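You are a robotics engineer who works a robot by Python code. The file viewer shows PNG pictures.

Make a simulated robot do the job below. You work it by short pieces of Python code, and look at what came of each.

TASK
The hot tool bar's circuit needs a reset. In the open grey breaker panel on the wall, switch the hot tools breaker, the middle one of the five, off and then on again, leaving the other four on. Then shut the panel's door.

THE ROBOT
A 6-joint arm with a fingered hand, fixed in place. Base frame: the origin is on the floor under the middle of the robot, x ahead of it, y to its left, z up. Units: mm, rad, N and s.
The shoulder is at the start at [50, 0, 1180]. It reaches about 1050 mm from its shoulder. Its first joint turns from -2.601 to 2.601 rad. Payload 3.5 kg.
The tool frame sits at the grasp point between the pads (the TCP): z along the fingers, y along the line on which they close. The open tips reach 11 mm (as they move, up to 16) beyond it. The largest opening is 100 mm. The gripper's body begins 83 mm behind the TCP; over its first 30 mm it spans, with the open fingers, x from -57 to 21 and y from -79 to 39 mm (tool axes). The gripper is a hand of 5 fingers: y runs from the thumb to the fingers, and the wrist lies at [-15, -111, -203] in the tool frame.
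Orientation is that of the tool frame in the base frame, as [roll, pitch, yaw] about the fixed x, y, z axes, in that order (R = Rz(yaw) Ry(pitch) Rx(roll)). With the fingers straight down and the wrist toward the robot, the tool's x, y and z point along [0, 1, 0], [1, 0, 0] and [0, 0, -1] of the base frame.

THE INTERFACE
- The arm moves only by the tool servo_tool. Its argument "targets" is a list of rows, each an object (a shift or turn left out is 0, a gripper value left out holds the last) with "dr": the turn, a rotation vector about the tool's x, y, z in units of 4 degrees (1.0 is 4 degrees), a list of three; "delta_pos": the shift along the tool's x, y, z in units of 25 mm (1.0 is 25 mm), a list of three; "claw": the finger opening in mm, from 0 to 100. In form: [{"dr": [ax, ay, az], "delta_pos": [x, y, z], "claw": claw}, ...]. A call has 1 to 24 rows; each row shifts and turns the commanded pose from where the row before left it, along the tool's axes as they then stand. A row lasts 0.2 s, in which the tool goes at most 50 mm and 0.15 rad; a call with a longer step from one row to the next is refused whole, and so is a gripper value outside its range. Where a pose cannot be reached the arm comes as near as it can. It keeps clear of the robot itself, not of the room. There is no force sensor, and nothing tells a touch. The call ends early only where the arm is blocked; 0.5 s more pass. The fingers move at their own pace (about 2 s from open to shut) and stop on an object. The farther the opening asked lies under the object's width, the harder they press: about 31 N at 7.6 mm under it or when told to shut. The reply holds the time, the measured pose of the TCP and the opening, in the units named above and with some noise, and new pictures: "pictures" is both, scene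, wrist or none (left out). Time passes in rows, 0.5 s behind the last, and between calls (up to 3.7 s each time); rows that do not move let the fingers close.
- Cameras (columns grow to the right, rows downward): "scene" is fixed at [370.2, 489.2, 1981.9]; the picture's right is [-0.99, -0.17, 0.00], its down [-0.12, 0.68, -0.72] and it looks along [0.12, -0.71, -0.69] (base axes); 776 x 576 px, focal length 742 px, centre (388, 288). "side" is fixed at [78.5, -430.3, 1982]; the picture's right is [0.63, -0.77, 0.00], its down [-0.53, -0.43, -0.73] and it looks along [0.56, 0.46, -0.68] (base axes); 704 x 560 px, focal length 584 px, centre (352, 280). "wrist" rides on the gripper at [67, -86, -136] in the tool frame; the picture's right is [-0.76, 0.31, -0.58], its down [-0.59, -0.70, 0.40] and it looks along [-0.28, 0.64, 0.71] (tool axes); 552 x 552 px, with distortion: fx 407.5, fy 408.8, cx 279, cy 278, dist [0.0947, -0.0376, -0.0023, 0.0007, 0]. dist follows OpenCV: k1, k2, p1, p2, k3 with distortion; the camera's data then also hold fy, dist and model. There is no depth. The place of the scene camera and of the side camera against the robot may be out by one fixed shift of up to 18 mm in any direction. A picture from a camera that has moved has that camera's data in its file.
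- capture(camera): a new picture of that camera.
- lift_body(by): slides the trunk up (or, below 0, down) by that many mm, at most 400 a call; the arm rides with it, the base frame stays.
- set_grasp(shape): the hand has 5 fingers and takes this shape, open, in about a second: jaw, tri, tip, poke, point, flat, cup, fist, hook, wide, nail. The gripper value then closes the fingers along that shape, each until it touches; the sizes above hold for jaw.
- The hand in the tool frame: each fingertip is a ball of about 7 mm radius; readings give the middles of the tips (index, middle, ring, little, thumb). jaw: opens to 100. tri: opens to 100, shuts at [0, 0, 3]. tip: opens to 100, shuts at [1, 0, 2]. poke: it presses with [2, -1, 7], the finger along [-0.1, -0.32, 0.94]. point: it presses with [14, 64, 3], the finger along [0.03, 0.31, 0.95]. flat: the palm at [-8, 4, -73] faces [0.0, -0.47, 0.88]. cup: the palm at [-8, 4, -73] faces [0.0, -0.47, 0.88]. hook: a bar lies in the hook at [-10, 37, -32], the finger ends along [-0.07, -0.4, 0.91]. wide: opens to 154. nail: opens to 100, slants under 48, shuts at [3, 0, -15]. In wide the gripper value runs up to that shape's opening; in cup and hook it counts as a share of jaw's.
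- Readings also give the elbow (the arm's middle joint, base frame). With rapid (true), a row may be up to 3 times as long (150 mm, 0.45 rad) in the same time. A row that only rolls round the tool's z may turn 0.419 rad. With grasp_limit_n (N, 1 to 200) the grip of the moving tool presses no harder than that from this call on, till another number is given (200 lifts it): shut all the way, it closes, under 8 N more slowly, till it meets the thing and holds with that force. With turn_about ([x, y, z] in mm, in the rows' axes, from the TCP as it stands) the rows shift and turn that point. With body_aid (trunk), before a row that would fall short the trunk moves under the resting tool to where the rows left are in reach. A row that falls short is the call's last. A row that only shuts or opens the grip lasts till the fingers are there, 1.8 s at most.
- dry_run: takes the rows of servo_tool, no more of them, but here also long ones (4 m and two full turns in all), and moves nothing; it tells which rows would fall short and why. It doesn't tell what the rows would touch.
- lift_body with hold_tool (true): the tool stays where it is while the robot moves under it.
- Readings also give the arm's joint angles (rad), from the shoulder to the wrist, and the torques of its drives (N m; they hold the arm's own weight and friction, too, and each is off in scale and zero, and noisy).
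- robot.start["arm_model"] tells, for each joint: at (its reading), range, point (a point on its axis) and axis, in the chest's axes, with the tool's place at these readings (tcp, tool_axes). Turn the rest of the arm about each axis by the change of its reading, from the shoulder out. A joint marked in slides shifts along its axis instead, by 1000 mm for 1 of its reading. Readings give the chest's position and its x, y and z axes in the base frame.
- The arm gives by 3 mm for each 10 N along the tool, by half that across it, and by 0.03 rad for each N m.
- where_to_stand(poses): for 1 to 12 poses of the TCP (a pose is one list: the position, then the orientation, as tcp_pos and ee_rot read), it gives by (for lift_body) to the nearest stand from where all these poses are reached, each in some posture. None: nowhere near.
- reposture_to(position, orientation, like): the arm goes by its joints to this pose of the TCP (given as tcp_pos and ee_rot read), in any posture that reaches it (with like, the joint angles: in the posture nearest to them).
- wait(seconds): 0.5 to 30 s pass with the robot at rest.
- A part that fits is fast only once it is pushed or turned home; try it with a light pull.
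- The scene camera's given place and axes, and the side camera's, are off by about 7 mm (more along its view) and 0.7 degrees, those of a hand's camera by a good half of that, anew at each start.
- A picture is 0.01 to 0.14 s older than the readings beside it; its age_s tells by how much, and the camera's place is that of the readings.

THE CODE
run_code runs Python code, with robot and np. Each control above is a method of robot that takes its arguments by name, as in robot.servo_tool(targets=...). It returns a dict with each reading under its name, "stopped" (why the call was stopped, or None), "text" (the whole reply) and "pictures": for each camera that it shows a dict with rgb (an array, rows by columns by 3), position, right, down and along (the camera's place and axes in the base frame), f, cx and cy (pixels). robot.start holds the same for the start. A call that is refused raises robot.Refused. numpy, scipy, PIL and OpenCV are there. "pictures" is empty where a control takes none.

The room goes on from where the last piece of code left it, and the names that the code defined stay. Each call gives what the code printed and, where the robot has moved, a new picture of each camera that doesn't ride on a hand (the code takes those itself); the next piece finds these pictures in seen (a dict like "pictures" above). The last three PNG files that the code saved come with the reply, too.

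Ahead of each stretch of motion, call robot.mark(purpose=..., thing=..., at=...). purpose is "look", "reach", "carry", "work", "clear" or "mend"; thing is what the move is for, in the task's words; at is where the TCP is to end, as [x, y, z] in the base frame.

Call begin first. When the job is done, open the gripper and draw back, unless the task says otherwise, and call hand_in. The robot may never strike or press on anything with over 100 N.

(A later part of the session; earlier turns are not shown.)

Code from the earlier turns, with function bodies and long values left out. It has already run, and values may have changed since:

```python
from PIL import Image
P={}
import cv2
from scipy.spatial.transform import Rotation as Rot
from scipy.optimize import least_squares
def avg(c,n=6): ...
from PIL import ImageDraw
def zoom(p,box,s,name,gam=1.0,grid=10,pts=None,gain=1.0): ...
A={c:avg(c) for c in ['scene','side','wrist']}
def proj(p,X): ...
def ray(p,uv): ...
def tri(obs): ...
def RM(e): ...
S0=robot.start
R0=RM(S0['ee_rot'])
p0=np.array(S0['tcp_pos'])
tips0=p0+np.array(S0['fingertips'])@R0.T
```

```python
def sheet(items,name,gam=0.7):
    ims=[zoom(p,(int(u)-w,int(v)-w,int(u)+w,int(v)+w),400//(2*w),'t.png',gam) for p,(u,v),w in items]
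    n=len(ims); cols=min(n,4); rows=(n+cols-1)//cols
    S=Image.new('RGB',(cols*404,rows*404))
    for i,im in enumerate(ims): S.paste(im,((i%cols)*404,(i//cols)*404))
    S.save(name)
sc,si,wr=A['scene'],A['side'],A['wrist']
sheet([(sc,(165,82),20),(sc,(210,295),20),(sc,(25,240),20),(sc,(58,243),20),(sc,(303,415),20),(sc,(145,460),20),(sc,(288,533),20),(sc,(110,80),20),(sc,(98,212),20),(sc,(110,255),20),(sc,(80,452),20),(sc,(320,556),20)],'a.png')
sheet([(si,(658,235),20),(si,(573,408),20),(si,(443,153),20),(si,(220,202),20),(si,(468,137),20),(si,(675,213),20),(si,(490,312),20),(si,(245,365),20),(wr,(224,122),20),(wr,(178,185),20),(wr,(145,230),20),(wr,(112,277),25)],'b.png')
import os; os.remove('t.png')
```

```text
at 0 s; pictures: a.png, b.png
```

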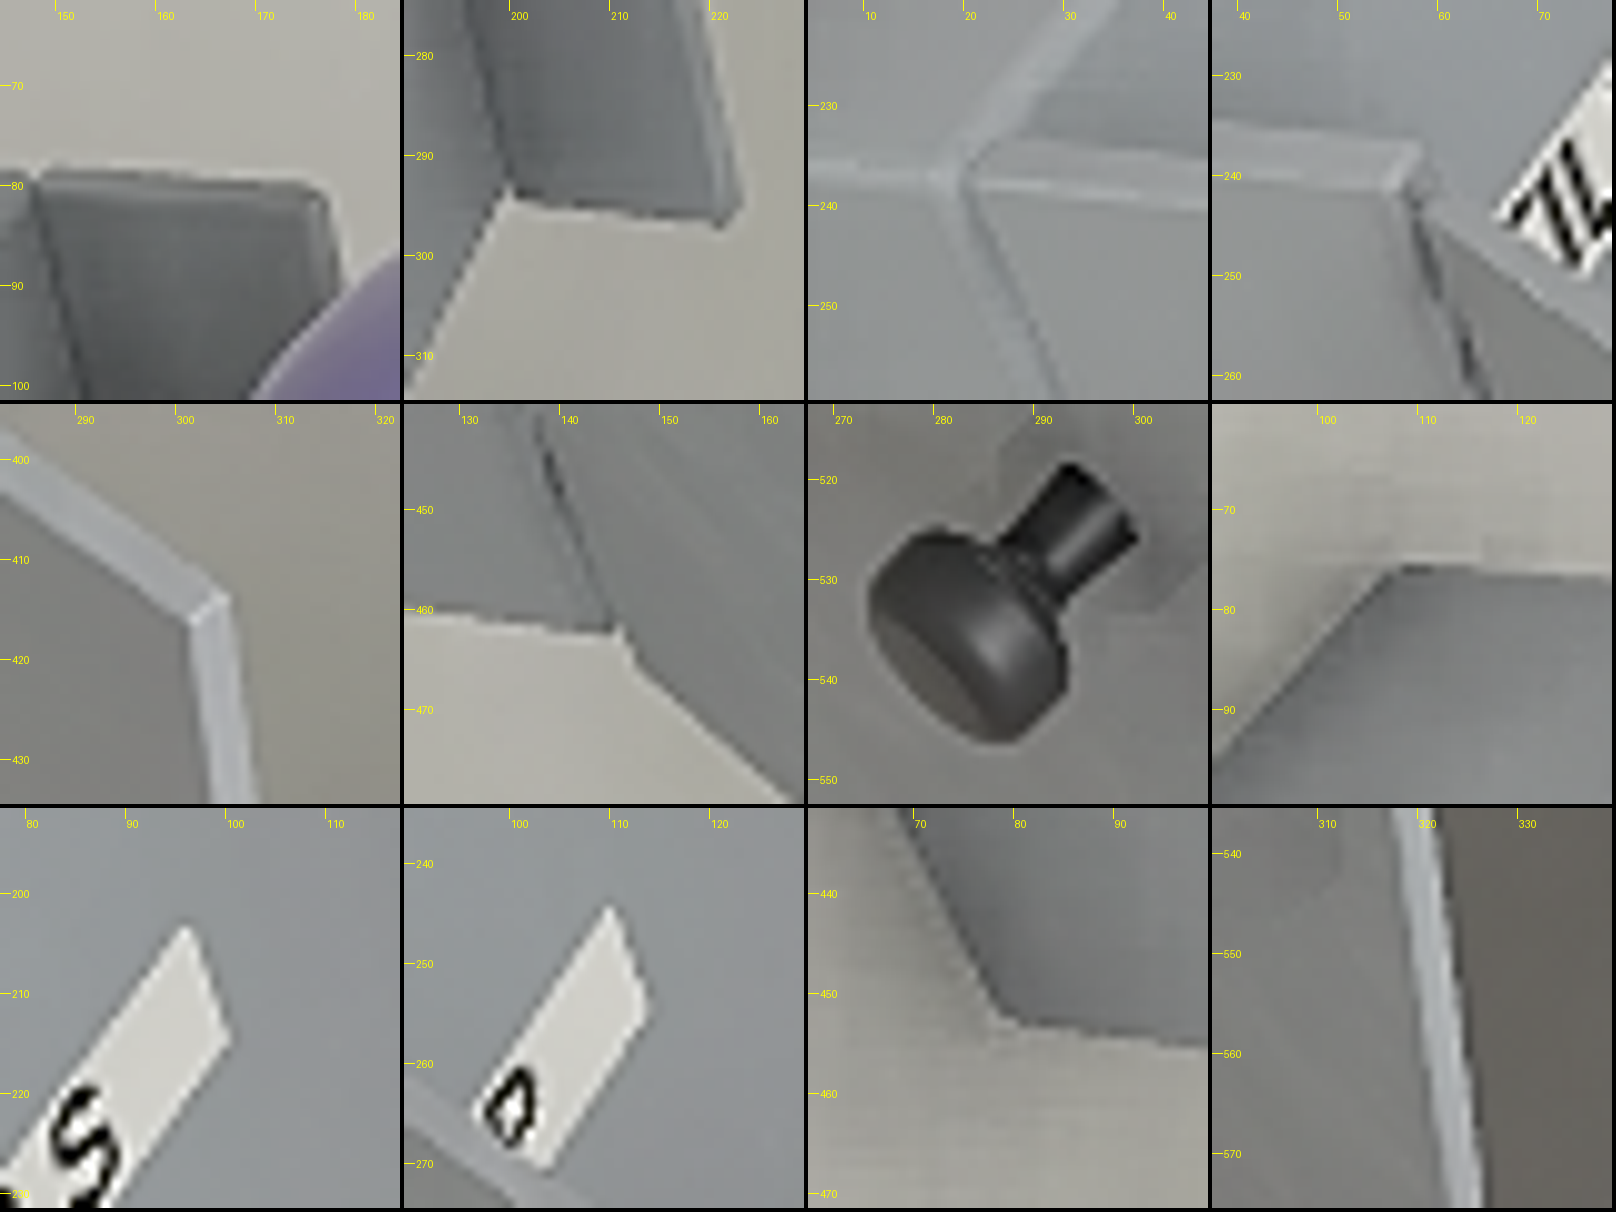

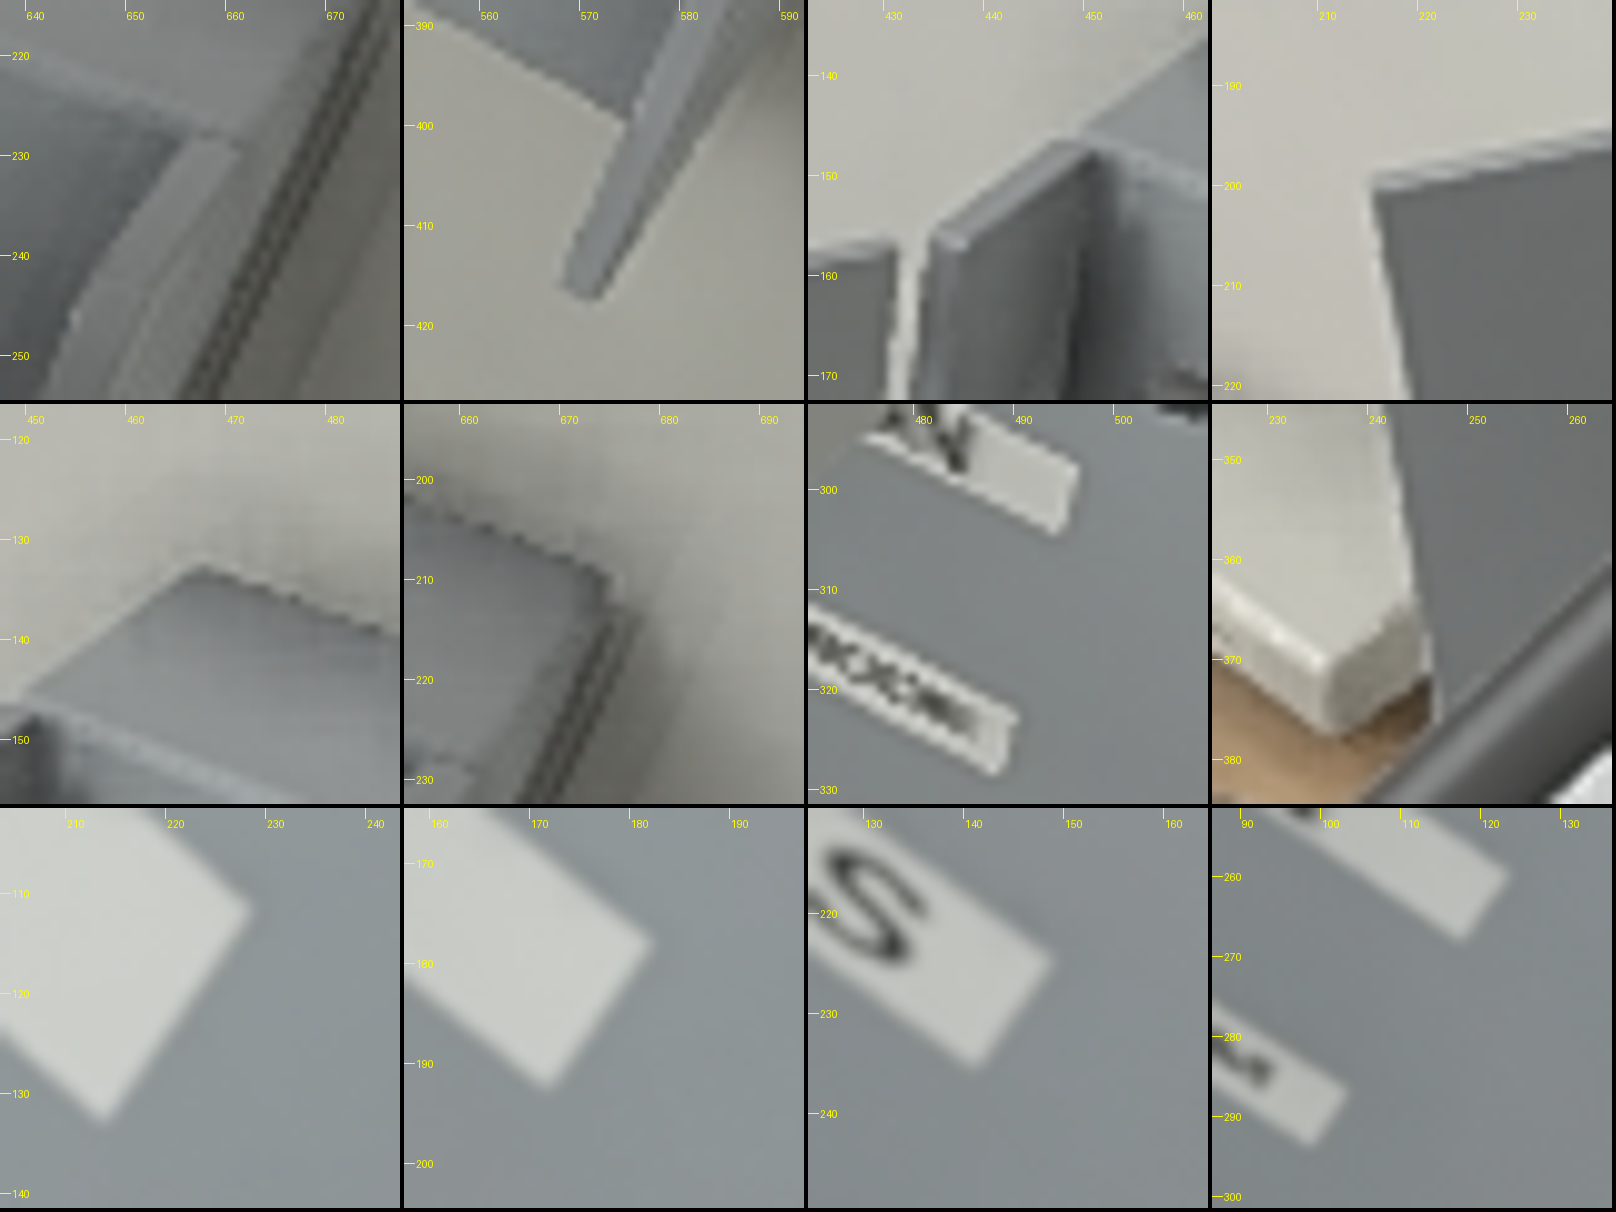

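```python
def zp(X,Y,box,s): return (X/s+box[0]-0.5,Y/s+box[1]-0.5)
obs=[] # (cam, key, uv, sigma)
for i,d in {2:dict(TL=(914,177),BL=(824,250),TR=(1117,341)),3:dict(TL=(585,443),BL=(516,498),TR=(768,579)),4:dict(TL=(330,649),BL=(276,692),TR=(498,766)),5:dict(TL=(126,812),BL=(82,846),TR=(282,913))}.items():
    for k,v in d.items(): obs.append(('wrist',('pl',i,k),zp(*v,(150,230),8),0.5))
obs.append(('wrist',('pl',1,'TL'),zp(603,28,(170,200),4),0.8));obs.append(('wrist',('pl',1,'BL'),zp(537,78,(170,200),4),0.8))
for i,d in {1:dict(TR=(181,87),TL=(117,180),BL=(139,258)),2:dict(TR=(271,408),TL=(213,500),BL=(236,571)),3:dict(TR=(357,700),TL=(298,790),BL=(321,858)),4:dict(TR=(433,971),TL=(378,1060),BL=(400,1120)),5:dict(TR=(502,1216),TL=(453,1305))}.items():
    for k,v in d.items(): obs.append(('scene',('pl',i,k),zp(*v,(110,150),8),0.5))
for i,d in {2:dict(TL=(483,168),BL=(455,247),TR=(650,245),BR=(622,325)),3:dict(TL=(378,489),BL=(353,562),TR=(535,567),BR=(512,640)),4:dict(TL=(280,781),BL=(261,850),TR=(432,855),BR=(408,925)),5:dict(TL=(192,1050),BL=(174,1112),TR=(336,1127),BR=(315,1192))}.items():
    for k,v in d.items(): obs.append(('side',('pl',i,k),zp(*v,(510,250),11),0.5))
for c,i,t,b in [('scene',1,(96,202.7),(100.7,214.5)),('scene',2,(110,243.8),(114,254.7)),('side',4,(496.7,297.6),(494.5,304.8)),('side',5,(490.6,322.5),(488.4,328.8)),
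  ('wrist',1,(228.8,111.5),(214,133.2)),('wrist',2,(182.4,178),(171.8,192.8)),('wrist',3,(149.2,224.8),(141.2,235.8)),('wrist',4,(123.6,259.8),(117.6,268.4)),('wrist',5,(103.5,287.2),(99,293.9))]:
    obs.append((c,('lb',i,'T'),t,0.5));obs.append((c,('lb',i,'B'),b,0.5))
for c,j,uv,s in [('wrist',0,(298,249.3),1.5),('wrist',1,(319.3,270),1.5),('wrist',2,(346.8,285.2),1.5),('scene',0,(164.2,167.8),0.8),('scene',4,(252.8,175.5),0.8),('side',0,(542.3,240.7),.7),('side',1,(553.3,247.2),.7),('side',2,(564.8,249.9),.7),('side',3,(578.7,244.5),1),('side',4,(508.3,286),1)]:
    obs.append((c,('tip',j),uv,s))
# box: coordinates (d: out of the face, y: left, z)
for c,k,uv in [('scene','faceBR',(200,293.5)),('wrist','faceBR',(220.3,396.3)),('scene','lipBRi',(221.5,297.3)),('side','lipBRi',(568,416)),('wrist','lipBRi',(206.3,425.5)),
   ('scene','lipTRi',(175,82.3)),('side','lipTRi',(644,246.5)),('scene','lipTLo',(56,241.3)),('side','lipTLo',(434.6,155.6)),('scene','lipBLo',(145.3,462.5)),
   ('scene','faceTLo',(19.6,238.3)),('side','faceTLo',(448.3,146)),('scene','faceTRi',(148,80.7)),('side','faceTRi',(656.5,228)),('scene','wallTR',(107.5,75.7)),('side','wallTR',(675.5,209.5)),('side','wallTL',(467.6,132.3)),('scene','wallBL',(79,452.5))]:
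    obs.append((c,('bx',k),uv,1.0))
for c,k,uv in [('scene','Ti',(305.3,413.7)),('side','Ti',(215.6,201))]: obs.append((c,('free',0),uv,0.7))
names=['x','y','z','yaw','pitch','pw','ph','ly','lh','lz','lip','yr','yl','zt','zb','dep','th']
g0=dict(x=810,y=-240,z=1370,yaw=0,pitch=60,pw=24,ph=14,ly=70,lh=20,lz=0,lip=40,yr=-100,yl=220,zt=180,zb=-180,dep=60,th=5)
def PF(g,d,y,z):
    c,s=np.cos(g['yaw']),np.sin(g['yaw'])
    return np.array([g['x']-d*c-y*s,g['y']-d*s+y*c,g['z']+z])
def pt(g,key,free):
    if key[0]=='pl': return PF(g,0.5,(1 if key[2][1]=='L' else -1)*g['pw']/2,(3-key[1])*g['pitch']+(1 if key[2][0]=='T' else -1)*g['ph']/2)
    if key[0]=='lb': return PF(g,0.3,g['ly'],(3-key[1])*g['pitch']+g['lz']+(1 if key[2]=='T' else -1)*g['lh']/2)
    if key[0]=='tip': return tips0[key[1]]
    if key[0]=='free': return free[key[1]]
    k=key[1]
    return PF(g,*{'faceBR':(0,g['yr'],g['zb']),'lipBRi':(g['lip'],g['yr'],g['zb']),'lipTRi':(g['lip'],g['yr'],g['zt']),'lipTLo':(g['lip'],g['yl'],g['zt']),'lipBLo':(g['lip'],g['yl'],g['zb']),'faceTLo':(0,g['yl'],g['zt']),'faceTRi':(0,g['yr'],g['zt']),'wallTR':(-g['dep'],g['yr']-g['th'],g['zt']),'wallTL':(-g['dep'],g['yl'],g['zt']),'wallBL':(-g['dep'],g['yl'],g['zb'])}[k])
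def adj(p,dt,dr):
    q=dict(p); B=np.array([p['right'],p['down'],p['along']]).T
    U,_,Vt=np.linalg.svd(B);B=U@Vt
    q['position']=p['position']+B@dt
    B=B@Rot.from_rotvec(dr).as_matrix()
    q['right'],q['down'],q['along']=B.T; return q
def unpack(v):
    g=dict(zip(names,v)); n=len(names); w=v[n:]
    cams={}
    for i,c in enumerate(['scene','side','wrist']):
        cams[c]=adj(A[c],w[6*i:6*i+3],w[6*i+3:6*i+6])
        if c!='wrist': cams[c]['position']=cams[c]['position']+w[18:21]
    return g,cams,w[21:].reshape(-1,3),w
def res(v):
    g,cams,free,w=unpack(v); r=[]
    for c,k,uv,s in obs: r+=list((proj(cams[c],pt(g,k,free))[0]-uv)/s)
    for i,sg in enumerate([1,1,.6]):
        r+=list(w[6*i:6*i+3]/(np.array([4,4,7])*sg))+list(w[6*i+3:6*i+6]/(0.009*sg))
    r+=list(w[18:21]/9)
    return np.array(r)
v0=np.r_[[g0[k] for k in names],np.zeros(21),[450,0,1550]]
sol=least_squares(res,v0,x_scale='jac',loss='soft_l1')
G,C,free,W=unpack(sol.x)
cov=np.linalg.inv(sol.jac.T@sol.jac); sd=np.sqrt(np.diag(cov))
for k,s in zip(names,sd): print(k,round(G[k],3),'+-',round(s,3))
print(W.round(3)); r=res(sol.x); print('rms',np.sqrt((r**2).mean()))
for i,o in enumerate(obs):
    if np.abs(r[2*i:2*i+2]).max()>1.5: print(o,r[2*i:2*i+2].round(1))
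```

```text
x 820.232 +- 1.102
y -260.031 +- 0.607
z 1293.526 +- 1.58
yaw -0.002 +- 0.005
pitch 65.121 +- 0.476
pw 25.645 +- 0.276
ph 15.817 +- 0.322
ly 89.793 +- 0.635
lh 18.458 +- 0.348
lz 5.939 +- 0.375
lip 39.553 +- 0.748
yr -102.599 +- 0.985
yl 229.149 +- 1.576
zt 204.869 +- 1.557
zb -192.748 +- 2.002
dep 58.767 +- 1.104
th 5.75 +- 1.404
[ 5.539000e+00  5.420000e-01 -4.710000e-01  2.000000e-03  8.000000e-03
  1.000000e-02  1.938000e+00 -1.343000e+00  2.095000e+00  0.000000e+00
  9.000000e-03 -4.000000e-03  4.460000e-01  4.344000e+00 -5.450000e-01
 -7.000000e-03  1.000000e-03  3.000000e-03 -7.396000e+00 -3.033000e+00
  1.010000e+00  4.805700e+02  1.395390e+02  1.499146e+03]
rms 0.5371419569446042
('side', ('bx', 'lipTRi'), (644, 246.5), 1.0) [ 3.  -4.1]
at 0 s; pictures: none, as the robot has not moved
```

```python
np.set_printoptions(suppress=True,precision=3,linewidth=160)
for i,(w,s,c) in {2:((980,416),(555,310),(332,472)),3:((648,648),(449,628),(410,762)),4:((390,826),(348,917),(486,1030)),5:((180,970),(257,1183),(553,1275))}.items():
    X,e=tri([(C['wrist'],zp(*w,(150,230),8)),(C['side'],zp(*s,(510,250),11)),(C['scene'],zp(*c,(110,150),8))])
    print(i,X-PF(G,0,0,(3-i)*G['pitch']),e)
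def onplane(p,uv,n,d):
    r=ray(p,uv);n=np.array(n,float);t=(d-n@p['position'])/(n@r);return p['position']+t*r
print('door top inner corner',free[0])
print('door top outer',onplane(C['scene'],(301.6,416.5),[0,0,1],free[0][2]))
print('door hinge top (side)',onplane(C['side'],(431,157),[0,0,1],free[0][2]))
print('door hinge top (scene)',onplane(C['scene'],(58.5,244),[0,0,1],free[0][2]))
print('lip TL outer',pt(G,('bx','lipTLo'),free))
zoom(C['wrist'],(205,275,260,325),16,'w.png',0.45)
zoom(C['scene'],(138,226,172,262),22,'sc.png',0.45)
zoom(C['side'],(535,286,567,316),24,'si.png',0.45)
```

```text
2 [-12.228  -6.118   0.005] [array([-0. ,  0.3]), array([ 0.1, -0.2]), array([0. , 0.1])]
3 [-11.552  -6.491  -0.485] [array([0. , 0.1]), array([ 0.1, -0.2]), array([0.1, 0.1])]
4 [-11.611  -6.389  -0.578] [array([-0.3,  0.3]), array([ 0.1, -0.1]), array([-0.1, -0. ])]
5 [-11.501  -6.379  -0.807] [array([0. , 0.2]), array([ 0.1, -0.1]), array([0.1, 0.1])]
door top inner corner [ 480.57   139.539 1499.146]
door top outer [ 482.848  142.682 1499.146]
door hinge top (side) [ 774.104  -28.618 1499.146]
door hinge top (scene) [ 776.383  -27.03  1499.146]
lip TL outer [ 781.188  -30.795 1498.394]
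at 0 s; pictures: w.png, sc.png, si.png
```

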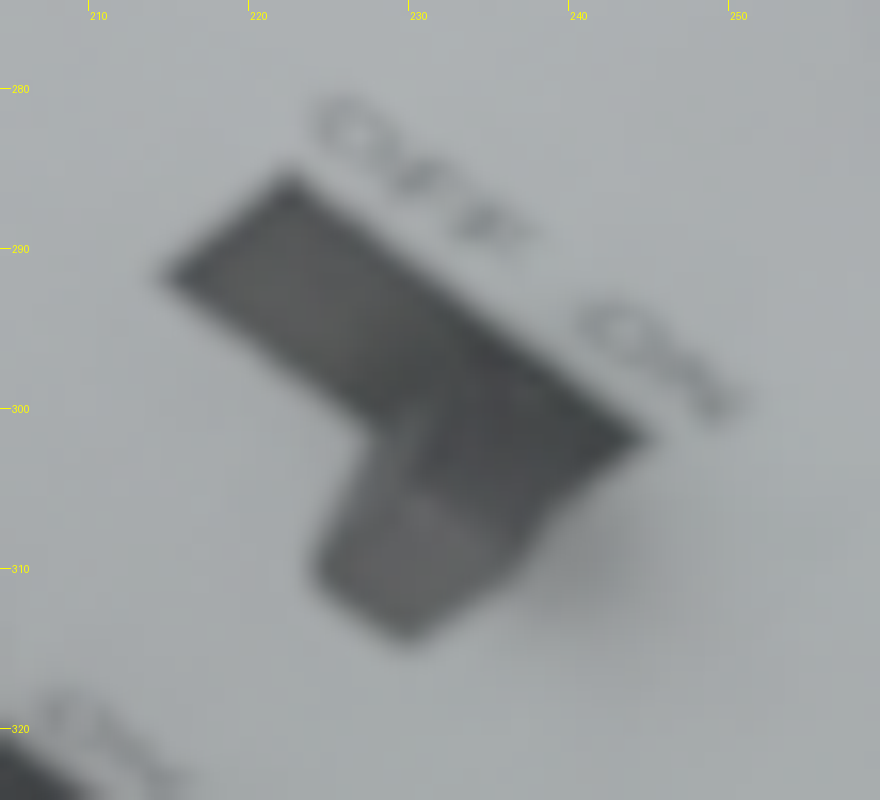

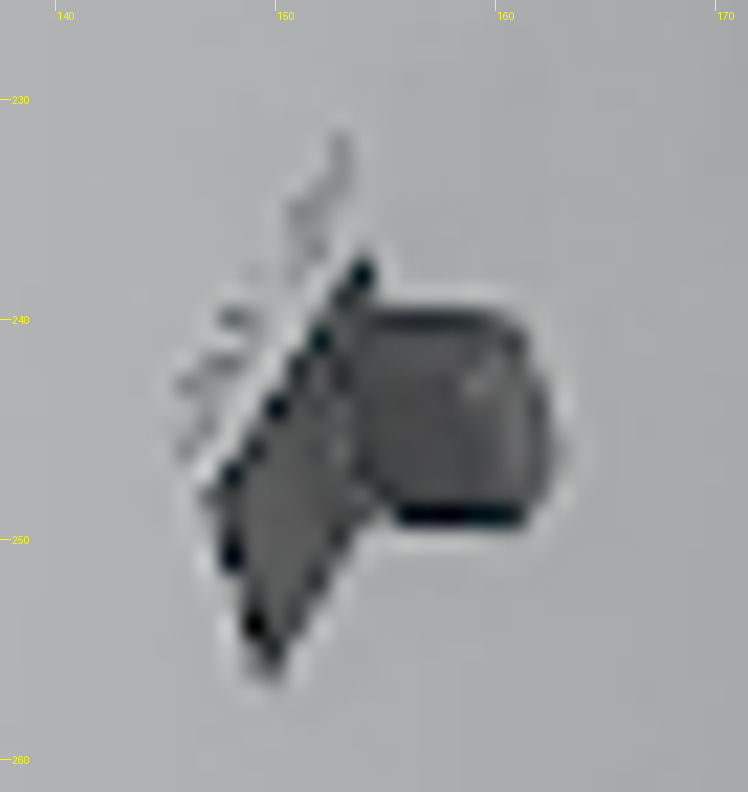

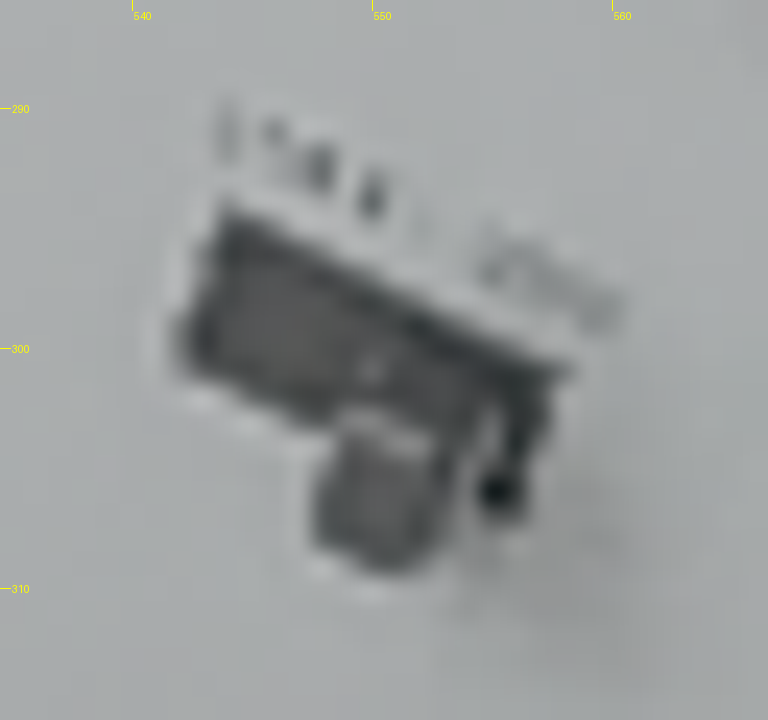

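```python
B3=PF(G,0,0,0)
for n,v in dict(BL=(308,568),BR=(405,652),TR=(522,575),TL=(420,490)).items():
    print(n,onplane(C['wrist'],zp(*v,(205,275),16),[1,0,0],B3[0]-11.7)-B3)
def box(y0,y1,d0,d1,h): return [B3+[-d,y,z] for d in(d0,d1) for y in (y0,y1) for z in(-h,h)]
pts=box(-10.5,-2,0,12,6)
zoom(C['wrist'],(205,275,260,325),16,'w.png',0.45,pts=proj(C['wrist'],pts))
zoom(C['scene'],(138,226,172,262),22,'sc.png',0.45,pts=proj(C['scene'],pts))
zoom(C['side'],(535,286,567,316),24,'si.png',0.45,pts=proj(C['side'],pts))
print(robot.dry_run(targets=[{'delta_pos':[0,-2,0]}]))
```

```text
BL [-11.7    -2.235  -5.65 ]
BR [-11.7    -9.771  -6.934]
TR [-11.7    -9.884   5.859]
TL [-11.7    -2.314   6.805]
{'stopped': None, 'text': 'every row is in reach\nfingertips at the last pose, as now bent (base frame): [[707.0, -238.0, 1451.0], [709.0, -255.0, 1447.0], [709.0, -272.0, 1451.0], [705.0, -287.0, 1472.0], [594.0, -244.0, 1448.0]]', 'every row is in reach': '', 'fingertips at the last pose, as now bent (base frame)': [[707.0, -238.0, 1451.0], [709.0, -255.0, 1447.0], [709.0, -272.0, 1451.0], [705.0, -287.0, 1472.0], [594.0, -244.0, 1448.0]], 'pictures': {}}
at 0 s; pictures: scene, side, w.png, sc.png, si.png
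```

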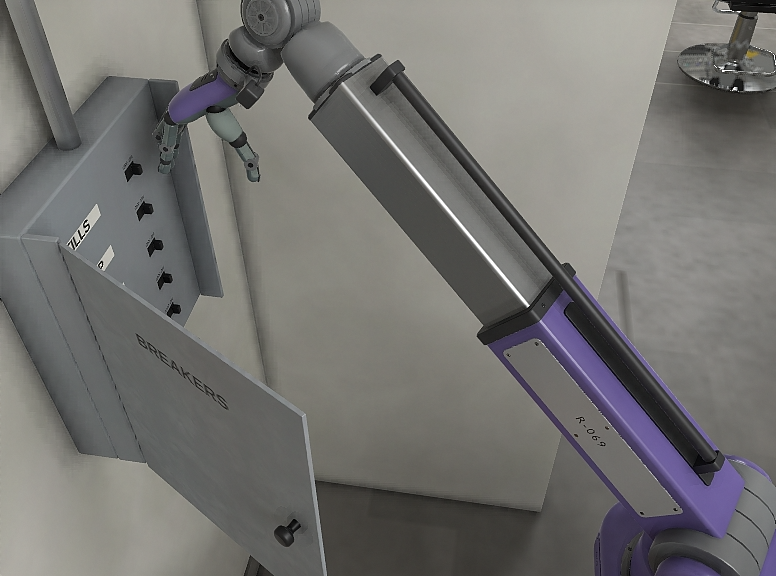

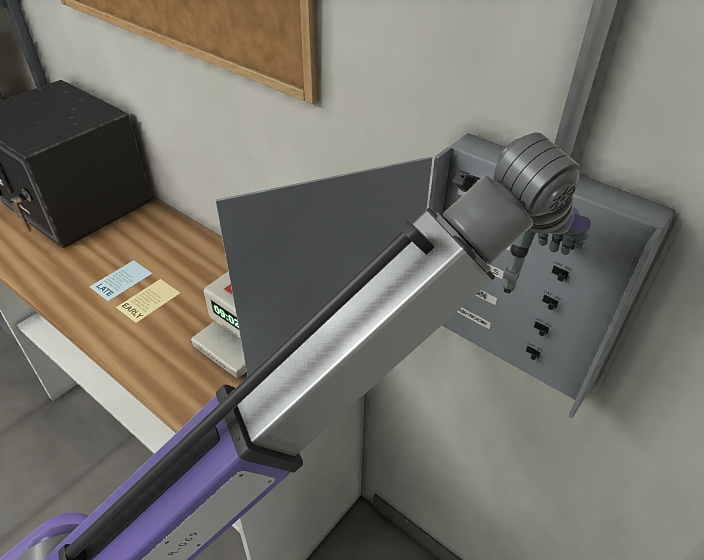

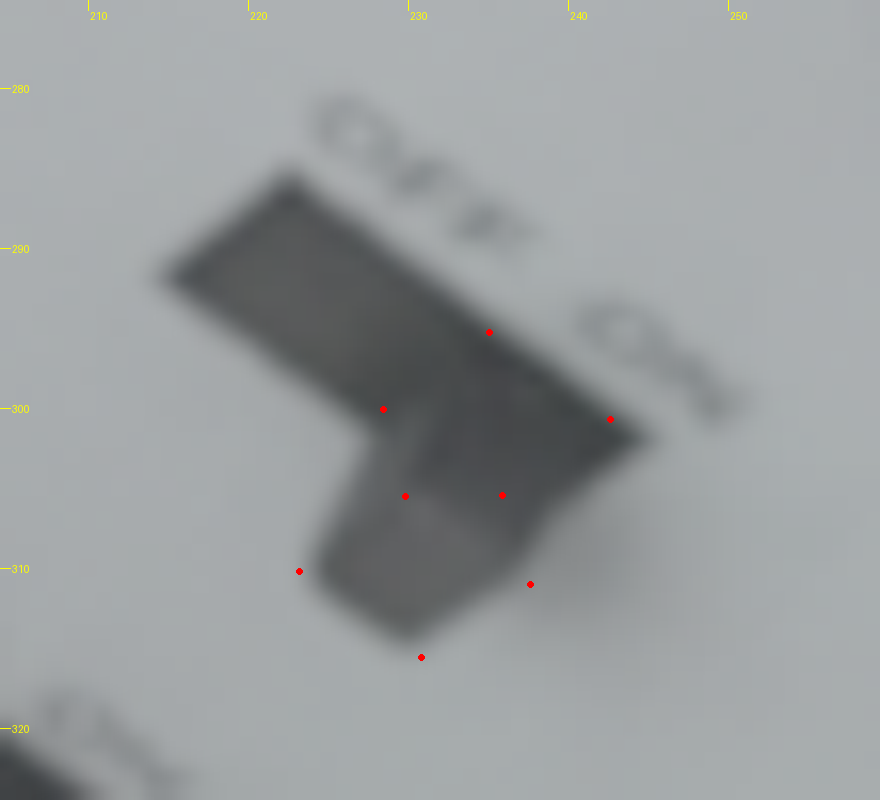

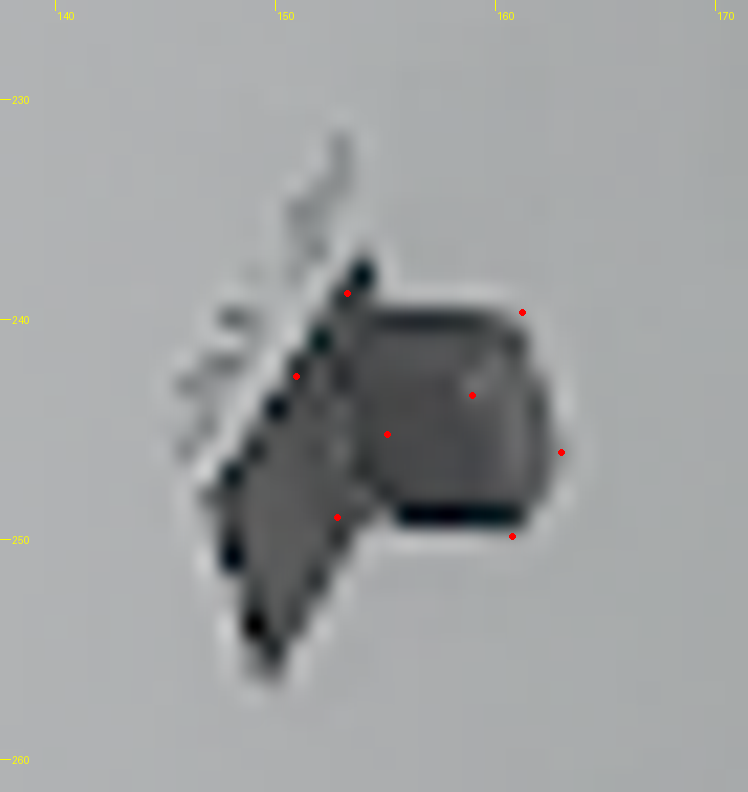

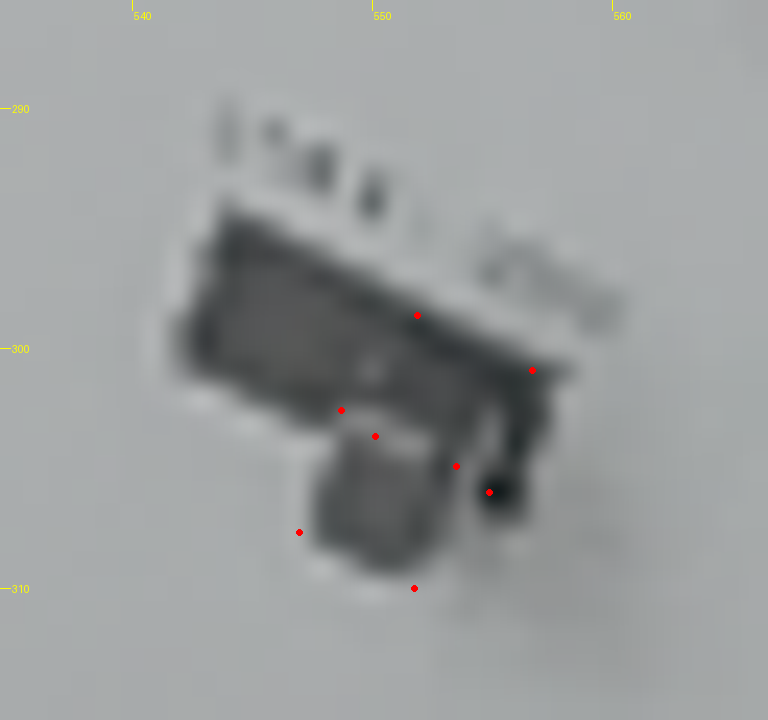

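```python
AM=S0['arm_model']; qa=np.array(AM['at']); AP=np.array(AM['point']); AX=np.array(AM['axis'])
chest0=np.array(S0['chest position'])
def fk(q,chest=chest0):
    R=np.eye(3);t=np.zeros(3);pts=[]
    for i in range(7):
        pts.append(R@AP[i]+t+chest)
        d=q[i]-qa[i]
        if i==2: continue
        a=AX[i]/np.linalg.norm(AX[i])
        if AM['slides'][i]: t=t+R@a*1000*d
        else:
            Ri=Rot.from_rotvec(a*d).as_matrix(); t=t+R@(AP[i]-Ri@AP[i]); R=R@Ri
    return R@np.array(AM['tcp'])+t+chest,R@np.array(AM['tool_axes']).T,np.array(pts)
idx=[0,1,3,4,5,6]
def ik(p,R,q0):
    def f(x):
        q=np.zeros(7);q[idx]=x;pp,RR,_=fk(q)
        return np.r_[pp-p,200*Rot.from_matrix(RR@R.T).as_rotvec()]
    s=least_squares(f,np.array(q0)[idx]);q=np.zeros(7);q[idx]=s.x;return q
def rows_from(p,R,poses):
    rows=[]
    for p1,R1 in poses:
        rows.append({'delta_pos':[float(v) for v in R.T@(p1-p)/25],'dr':[float(v) for v in Rot.from_matrix(R.T@R1).as_rotvec()/np.radians(4)]})
        p,R=p1,R1
    return rows
def slerp(Ra,Rb,t): return Ra@Rot.from_rotvec(t*Rot.from_matrix(Ra.T@Rb).as_rotvec()).as_matrix()
Rdown=np.array([[0,1,0],[1,0,0],[0,0,-1]],float).T
def Ry(a): return Rot.from_euler('y',a,degrees=True).as_matrix()
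def Rz(a): return Rot.from_euler('z',a,degrees=True).as_matrix()
TIP=np.array([13.8,61.8,-3.6]); FD=np.array([0.03,0.31,0.95])
Rb=Ry(-52)@Rdown
print('finger dir',Rb@FD)
def bez(P,t):
    P=[np.array(x,float) for x in P]
    while len(P)>1: P=[(1-t)*a+t*b for a,b in zip(P[:-1],P[1:])]
    return P[0]
def ease(t): return t*t*(3-2*t)
tipS=p0+R0@TIP
pre=B3+[-35,-22,0]
n=10
poses=[]
for i in range(1,n+1):
    t=ease(i/n); R=slerp(R0,Rb,t); tp=bez([tipS,[755,-265,1310],pre],t); poses.append((tp-R@TIP,R))
q=qa
for p,R in poses:
    q=ik(p,R,q); print(p.round(0),(p+R@TIP).round(0),q.round(2))
print(robot.dry_run(targets=rows_from(p0,R0,poses))['text'])
print(poses[-1][0]+np.array(S0['fingertips'])@Rb.T)
```

```text
finger dir [ 0.939  0.03  -0.341]
[ 702. -245. 1440.] [ 764. -231. 1446.] [ 0.45  2.23  0.    0.27  0.28 -1.61 -0.35]
[ 702. -250. 1416.] [ 763. -237. 1425.] [ 0.47  2.2   0.    0.24  0.31 -1.52 -0.38]
[ 702. -258. 1382.] [ 762. -244. 1397.] [ 0.5   2.16  0.    0.21  0.37 -1.39 -0.42]
[ 705. -266. 1345.] [ 763. -252. 1368.] [ 0.52  2.09  0.    0.17  0.45 -1.23 -0.48]
[ 711. -274. 1311.] [ 765. -260. 1342.] [ 0.55  2.02  0.    0.13  0.56 -1.06 -0.57]
[ 719. -282. 1284.] [ 769. -268. 1321.] [ 0.57  1.94  0.    0.11  0.71 -0.9  -0.7 ]
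[ 730. -288. 1263.] [ 774. -274. 1307.] [ 0.58  1.86  0.    0.1   0.89 -0.76 -0.86]
[ 740. -292. 1251.] [ 779. -278. 1298.] [ 0.58  1.8   0.    0.09  1.07 -0.67 -1.04]
[ 747. -295. 1245.] [ 784. -281. 1295.] [ 0.58  1.76  0.    0.09  1.22 -0.63 -1.18]
[ 750. -296. 1243.] [ 785. -282. 1294.] [ 0.58  1.75  0.    0.09  1.28 -0.61 -1.23]
every row is in reach
fingertips at the last pose, as now bent (base frame): [[783.0, -291.0, 1287.0], [787.0, -308.0, 1286.0], [784.0, -325.0, 1289.0], [765.0, -340.0, 1298.0], [715.0, -297.0, 1196.0]]
[[ 783.742 -290.131 1285.934]
 [ 789.046 -307.031 1285.089]
 [ 784.981 -323.831 1286.869]
 [ 765.761 -339.331 1297.19 ]
 [ 716.019 -295.331 1195.192]]
at 0 s; pictures: scene, side
```

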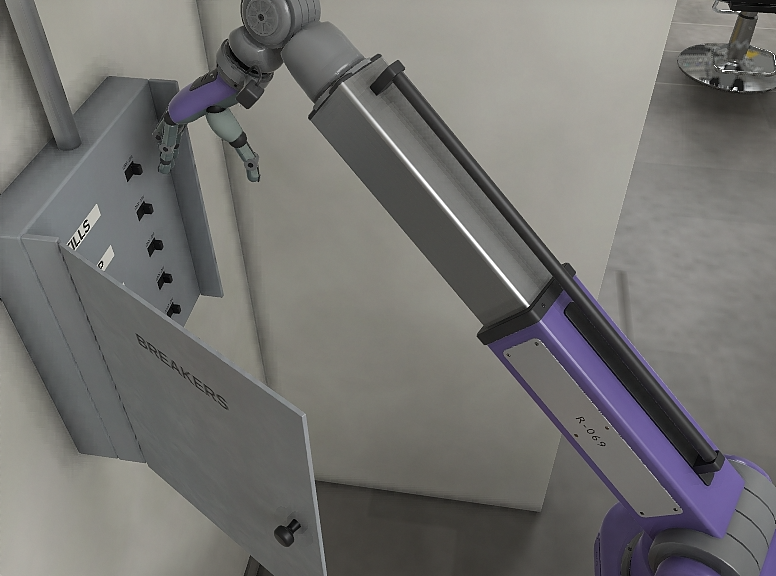

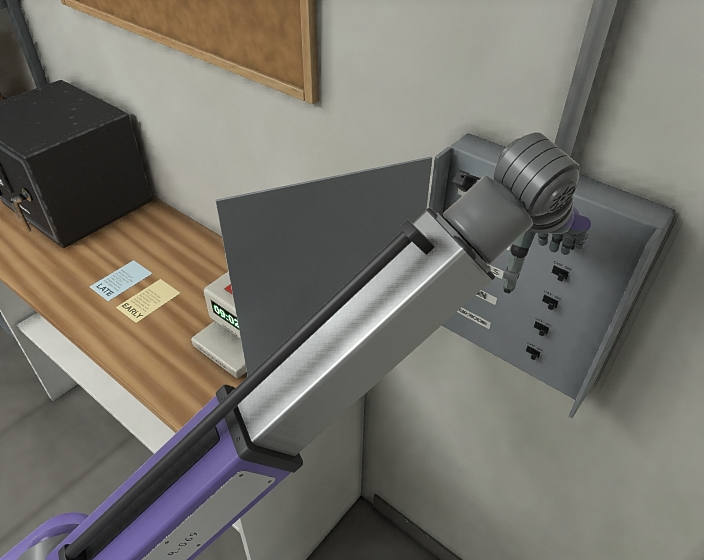

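```python
robot.mark(purpose='reach',thing='hot tools breaker',at=[float(v) for v in poses[-1][0]])
r=robot.set_grasp(shape='point'); print(r['text'])
cmd=[p0.copy(),R0.copy()]
def go(poses,**k):
    global cmd,last
    r=robot.servo_tool(targets=rows_from(cmd[0],cmd[1],poses),**k)
    cmd=[poses[-1][0].copy(),poses[-1][1].copy()]; last=r
    p=np.array(r['tcp_pos']);R=RM(r['ee_rot'])
    print(r['text']); print('err',p-cmd[0],Rot.from_matrix(R@cmd[1].T).as_rotvec(),'index',p+R@np.array(r['fingertips'][0]),'rel',p+R@np.array(r['fingertips'][0])-B3)
    return r
ft=np.array(r['fingertips'])
assert np.linalg.norm(ft[0]-TIP)<10
go(poses)
def cal(p,c):
    i=['scene','side','wrist'].index(c); q=adj(p,W[6*i:6*i+3],W[6*i+3:6*i+6])
    if c!='wrist': q['position']=q['position']+W[18:21]
    return q
def look(n=4): return {c:cal(avg(c,n),c) for c in ['scene','side','wrist']}
L1=look(); r1=last
def show(L,r,gam=0.6):
    tip=np.array(r['tcp_pos'])+RM(r['ee_rot'])@np.array(r['fingertips'][0])
    P3=[pt(G,('pl',3,k),None) for k in ['TL','TR','BL','BR']]+[tip]
    ims=[]
    for c,w in [('wrist',60),('scene',40),('side',30)]:
        uv=proj(L[c],P3);m=((uv[:4].mean(0)+uv[4])/2).astype(int)
        ims.append(zoom(L[c],(m[0]-w,m[1]-w,m[0]+w,m[1]+w),720//(2*w),'z.png',gam,pts=uv)); print(c,uv.round(1).tolist())
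    ims.append(Image.fromarray(L['wrist']['rgb'].astype(np.uint8)).resize((720,720)))
    S=Image.new('RGB',(1440,1440))
    for i,im in enumerate(ims): S.paste(im,(720*(i%2),720*(i//2)))
    S.save('z.png')
show(L1,r1)
```

```text
clock: 1.6
tcp_pos: [702.7, -243.7, 1450.1]
ee_rot: [-3.14, -0.001, 1.572]
finger_gap: 0.0
shape: point
fingertips: [[13.5, 65.6, -4.9], [-10.0, -18.5, -40.7], [-25.1, -20.3, -41.6], [-35.5, -16.9, -45.9], [17.7, 32.0, -25.1]]
joint angles: [0.447, 2.239, 0.0, 0.284, 0.264, -1.641, -0.347]
joint torques: [-2.28, 17.75, -0.19, 16.89, 0.73, 0.62, 0.26]
elbow: [518.1, -227.0, 1595.4]
trunk travel left (down, up): [-675.0, 35.0]
chest position: [1.6, -0.3, 1179.3]
chest axes: [[1.0, 0.0, -0.0007], [0.0, 1.0, 0.0], [0.0007, 0.0, 1.0]]
clock: 4.7
tcp_pos: [748.8, -295.9, 1245.3]
ee_rot: [2.235, 0.002, 1.569]
finger_gap: 93.2
shape: point
fingertips: [[14.2, 61.9, -3.8], [-9.7, -18.7, -45.5], [-23.6, -21.8, -50.3], [-34.0, -20.3, -55.2], [18.5, 29.6, -24.5]]
joint angles: [0.585, 1.752, 0.0, 0.093, 1.274, -0.614, -1.225]
joint torques: [-2.68, 16.84, 0.23, 5.48, 1.1, 0.28, 0.33]
elbow: [437.0, -257.5, 1267.0]
joints allow a turn about the tool's z of: [0.349, -2.443]
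trunk travel left (down, up): [-675.0, 35.0]
chest position: [1.5, -0.5, 1179.3]
chest axes: [[1.0, 0.0, -0.0006], [0.0, 1.0, 0.0001], [0.0006, -0.0001, 1.0]]
err [-1.221 -0.069  2.69 ] [-0.002  0.001 -0.002] index [ 783.991 -281.661 1296.354] rel [-36.241 -21.63    2.829]
wrist [[236.3, 177.6], [271.5, 207.2], [219.2, 200.2], [255.1, 229.2], [296.7, 223.9]]
scene [[147.0, 248.3], [154.0, 236.8], [149.5, 256.8], [156.3, 245.3], [180.6, 238.1]]
side [[543.8, 294.0], [558.1, 301.0], [541.6, 300.7], [555.8, 307.6], [552.9, 317.7]]
at 5 s; pictures: scene, side, z.png
```

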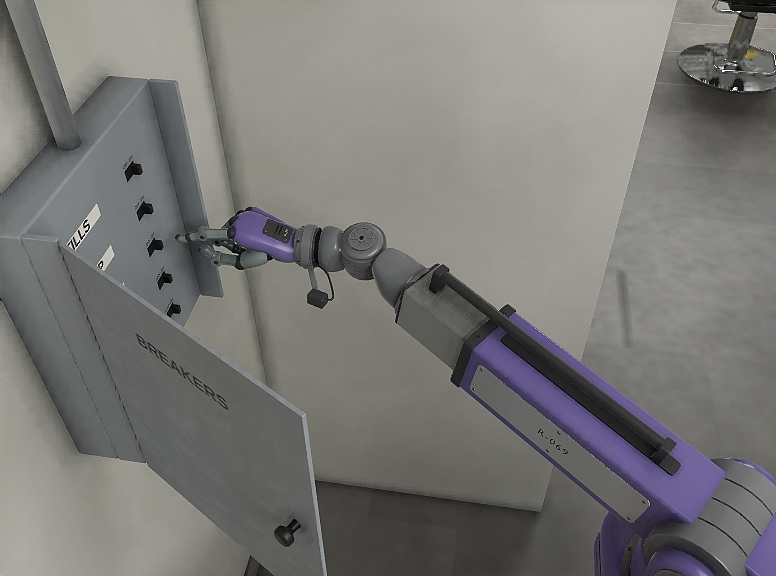

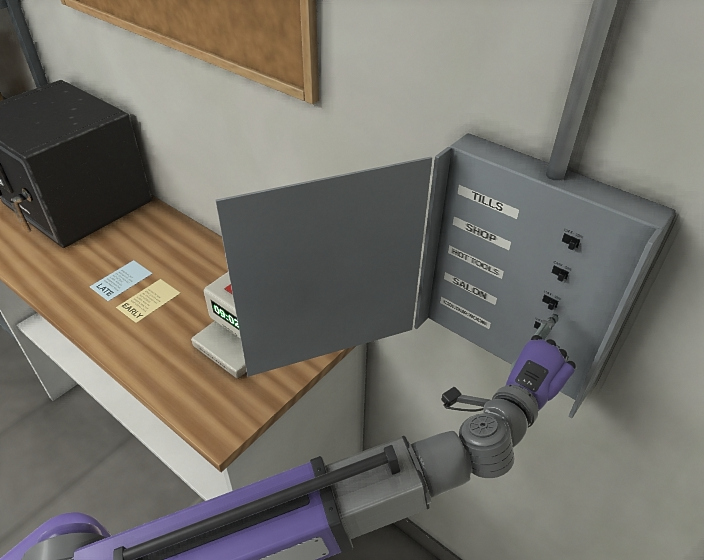

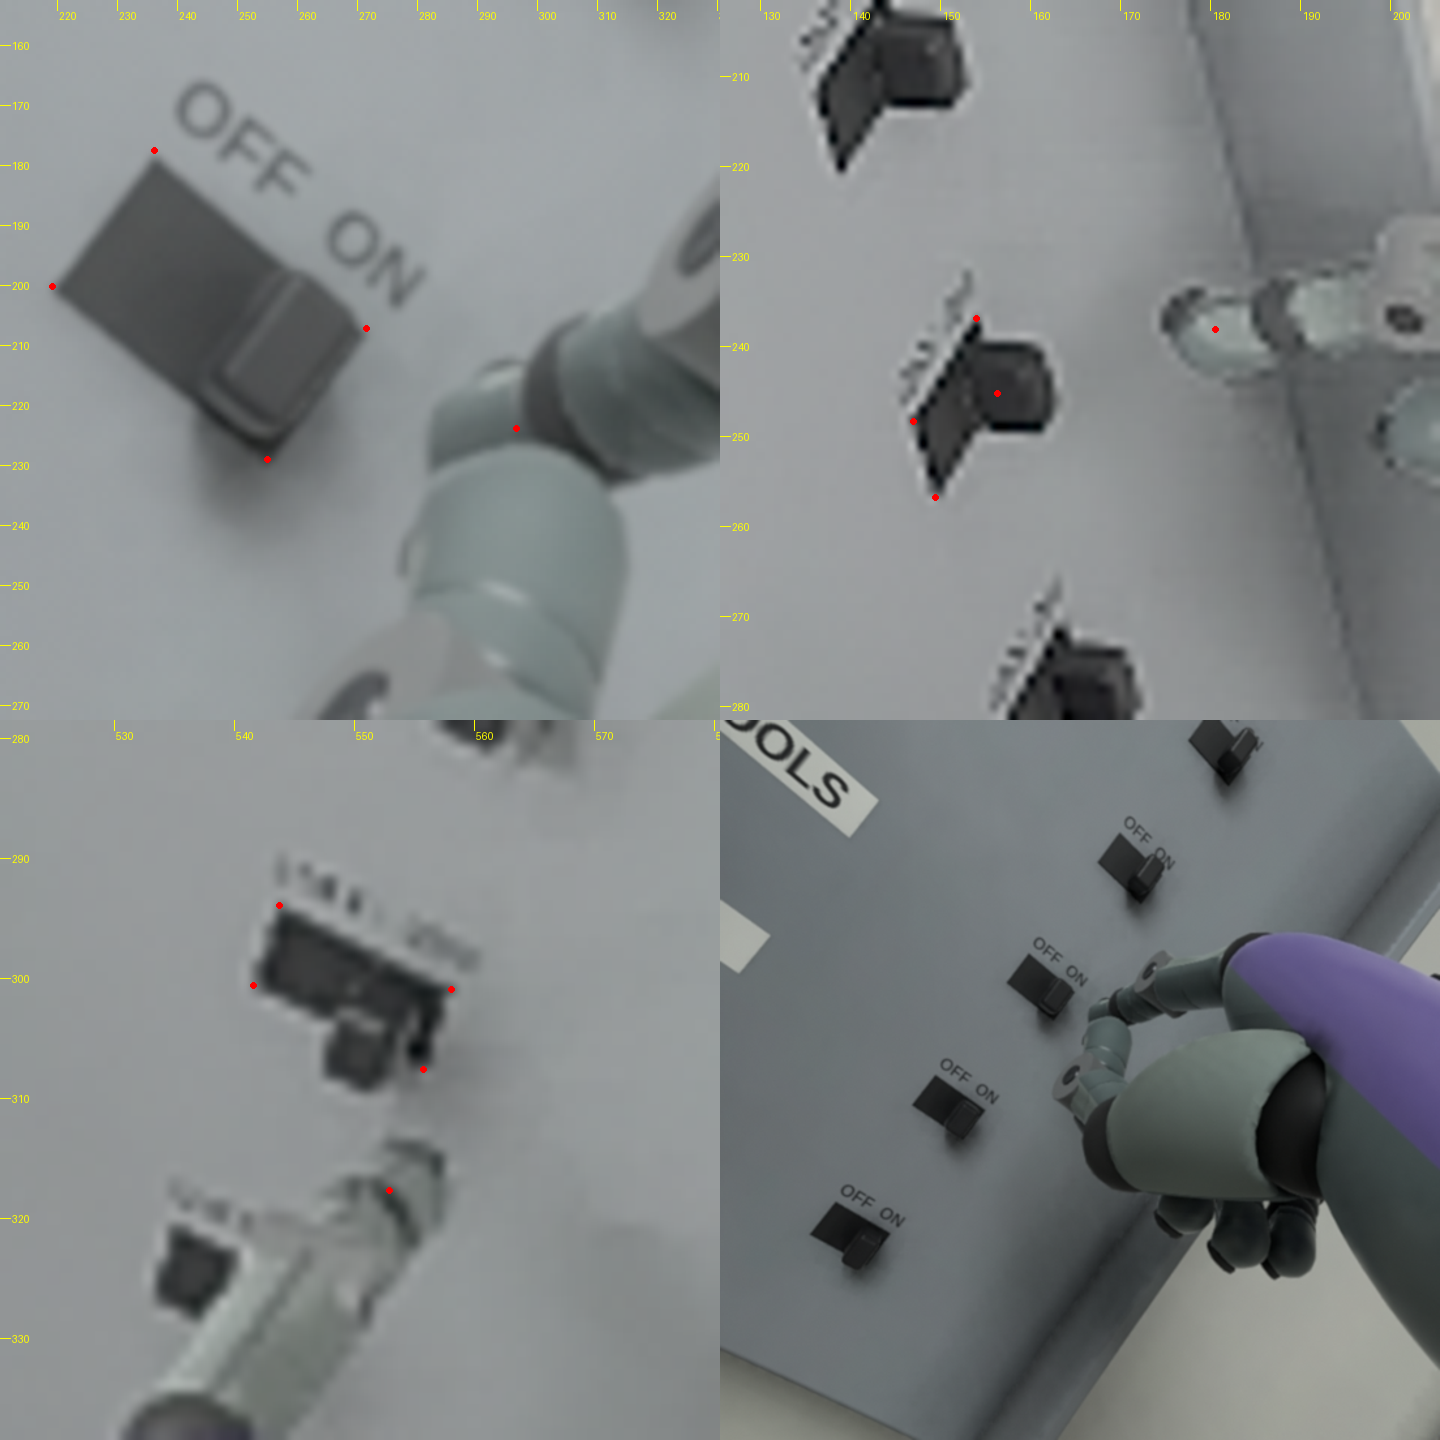

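```python
def camB(p): 
    U,_,Vt=np.linalg.svd(np.array([p['right'],p['down'],p['along']]).T); return U@Vt
Bt=R0.T@camB(A['wrist']); ct=R0.T@(A['wrist']['position']-p0)
def now(n=5):
    p=avg('wrist',n); R=camB(p)@Bt.T; t=p['position']-R@ct; return t,R
t,R=now(); print(t,t-cmd[0],Rot.from_matrix(R@cmd[1].T).as_rotvec(),t+R@TIP-B3)
w=L1['wrist']
for n,v in dict(TL=(154,157),BL=(55,288),TR=(365,330),BR=(268,458)).items():
    print(n,onplane(w,zp(*v,(211,153),6),[1,0,0],B3[0]-0.5)-B3)
print(proj(w,[pt(G,('pl',3,'TL'),None)]))
```

```text
[ 749.558 -296.123 1243.895] [-0.463 -0.292  1.285] [-0.001  0.003 -0.   ] [-35.326 -22.247   1.178]
TL [-0.5   12.546  7.393]
BL [-0.5   12.557 -7.872]
TR [ -0.5   -12.831   7.727]
BR [ -0.5   -12.734  -7.742]
[[236.317 177.602]]
at 5 s; pictures: none, as the robot has not moved
```

```python
def tp(d,y,z=0,R=None):
    R=Rb if R is None else R
    return (B3+np.array([-d,y,z])-R@TIP,R)
zc=-0.5
robot.mark(purpose='work',thing='hot tools breaker (switch off)',at=[float(v) for v in tp(8.5,-3.5,zc)[0]])
go([tp(28,-22,zc),tp(19,-22,zc),tp(12,-22,zc),tp(9,-21,zc),tp(8.5,-18,zc),tp(8.5,-14,zc),tp(8.5,-10,zc),tp(8.5,-6.5,zc),tp(8.5,-3.5,zc)])
L2=look(); r2=last; show(L2,r2)
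t,R=now(); print(t+R@np.array(last['fingertips'][0])-B3)
```

```text
clock: 6.8
tcp_pos: [775.1, -276.9, 1243.7]
ee_rot: [2.235, 0.002, 1.568]
finger_gap: 93.2
shape: point
fingertips: [[12.7, 62.7, -4.1], [-9.7, -18.7, -45.5], [-23.6, -21.8, -50.3], [-34.0, -20.3, -55.2], [18.5, 29.6, -24.5]]
joint angles: [0.532, 1.747, 0.0, 0.105, 1.248, -0.564, -1.206]
joint torques: [-2.56, 17.6, 0.09, 5.29, 1.12, 0.09, 0.37]
elbow: [460.4, -243.2, 1265.6]
joints allow a turn about the tool's z of: [0.349, -2.443]
trunk travel left (down, up): [-675.0, 35.0]
chest position: [1.6, -0.6, 1179.3]
chest axes: [[1.0, 0.0, -0.0007], [0.0, 1.0, 0.0001], [0.0007, -0.0001, 1.0]]
err [-1.421  0.431  1.59 ] [-0.002  0.001 -0.003] index [ 810.558 -264.195 1295.572] rel [-9.675 -4.164  2.047]
wrist [[276.3, 195.4], [313.0, 226.6], [257.9, 220.0], [295.3, 250.4], [299.8, 225.3]]
scene [[147.0, 248.3], [154.0, 236.8], [149.5, 256.8], [156.3, 245.3], [158.6, 244.5]]
side [[543.8, 294.0], [558.1, 301.0], [541.6, 300.7], [555.8, 307.6], [550.0, 304.1]]
[-9.821 -3.856  0.692]
at 7 s; pictures: scene, side, z.png
```

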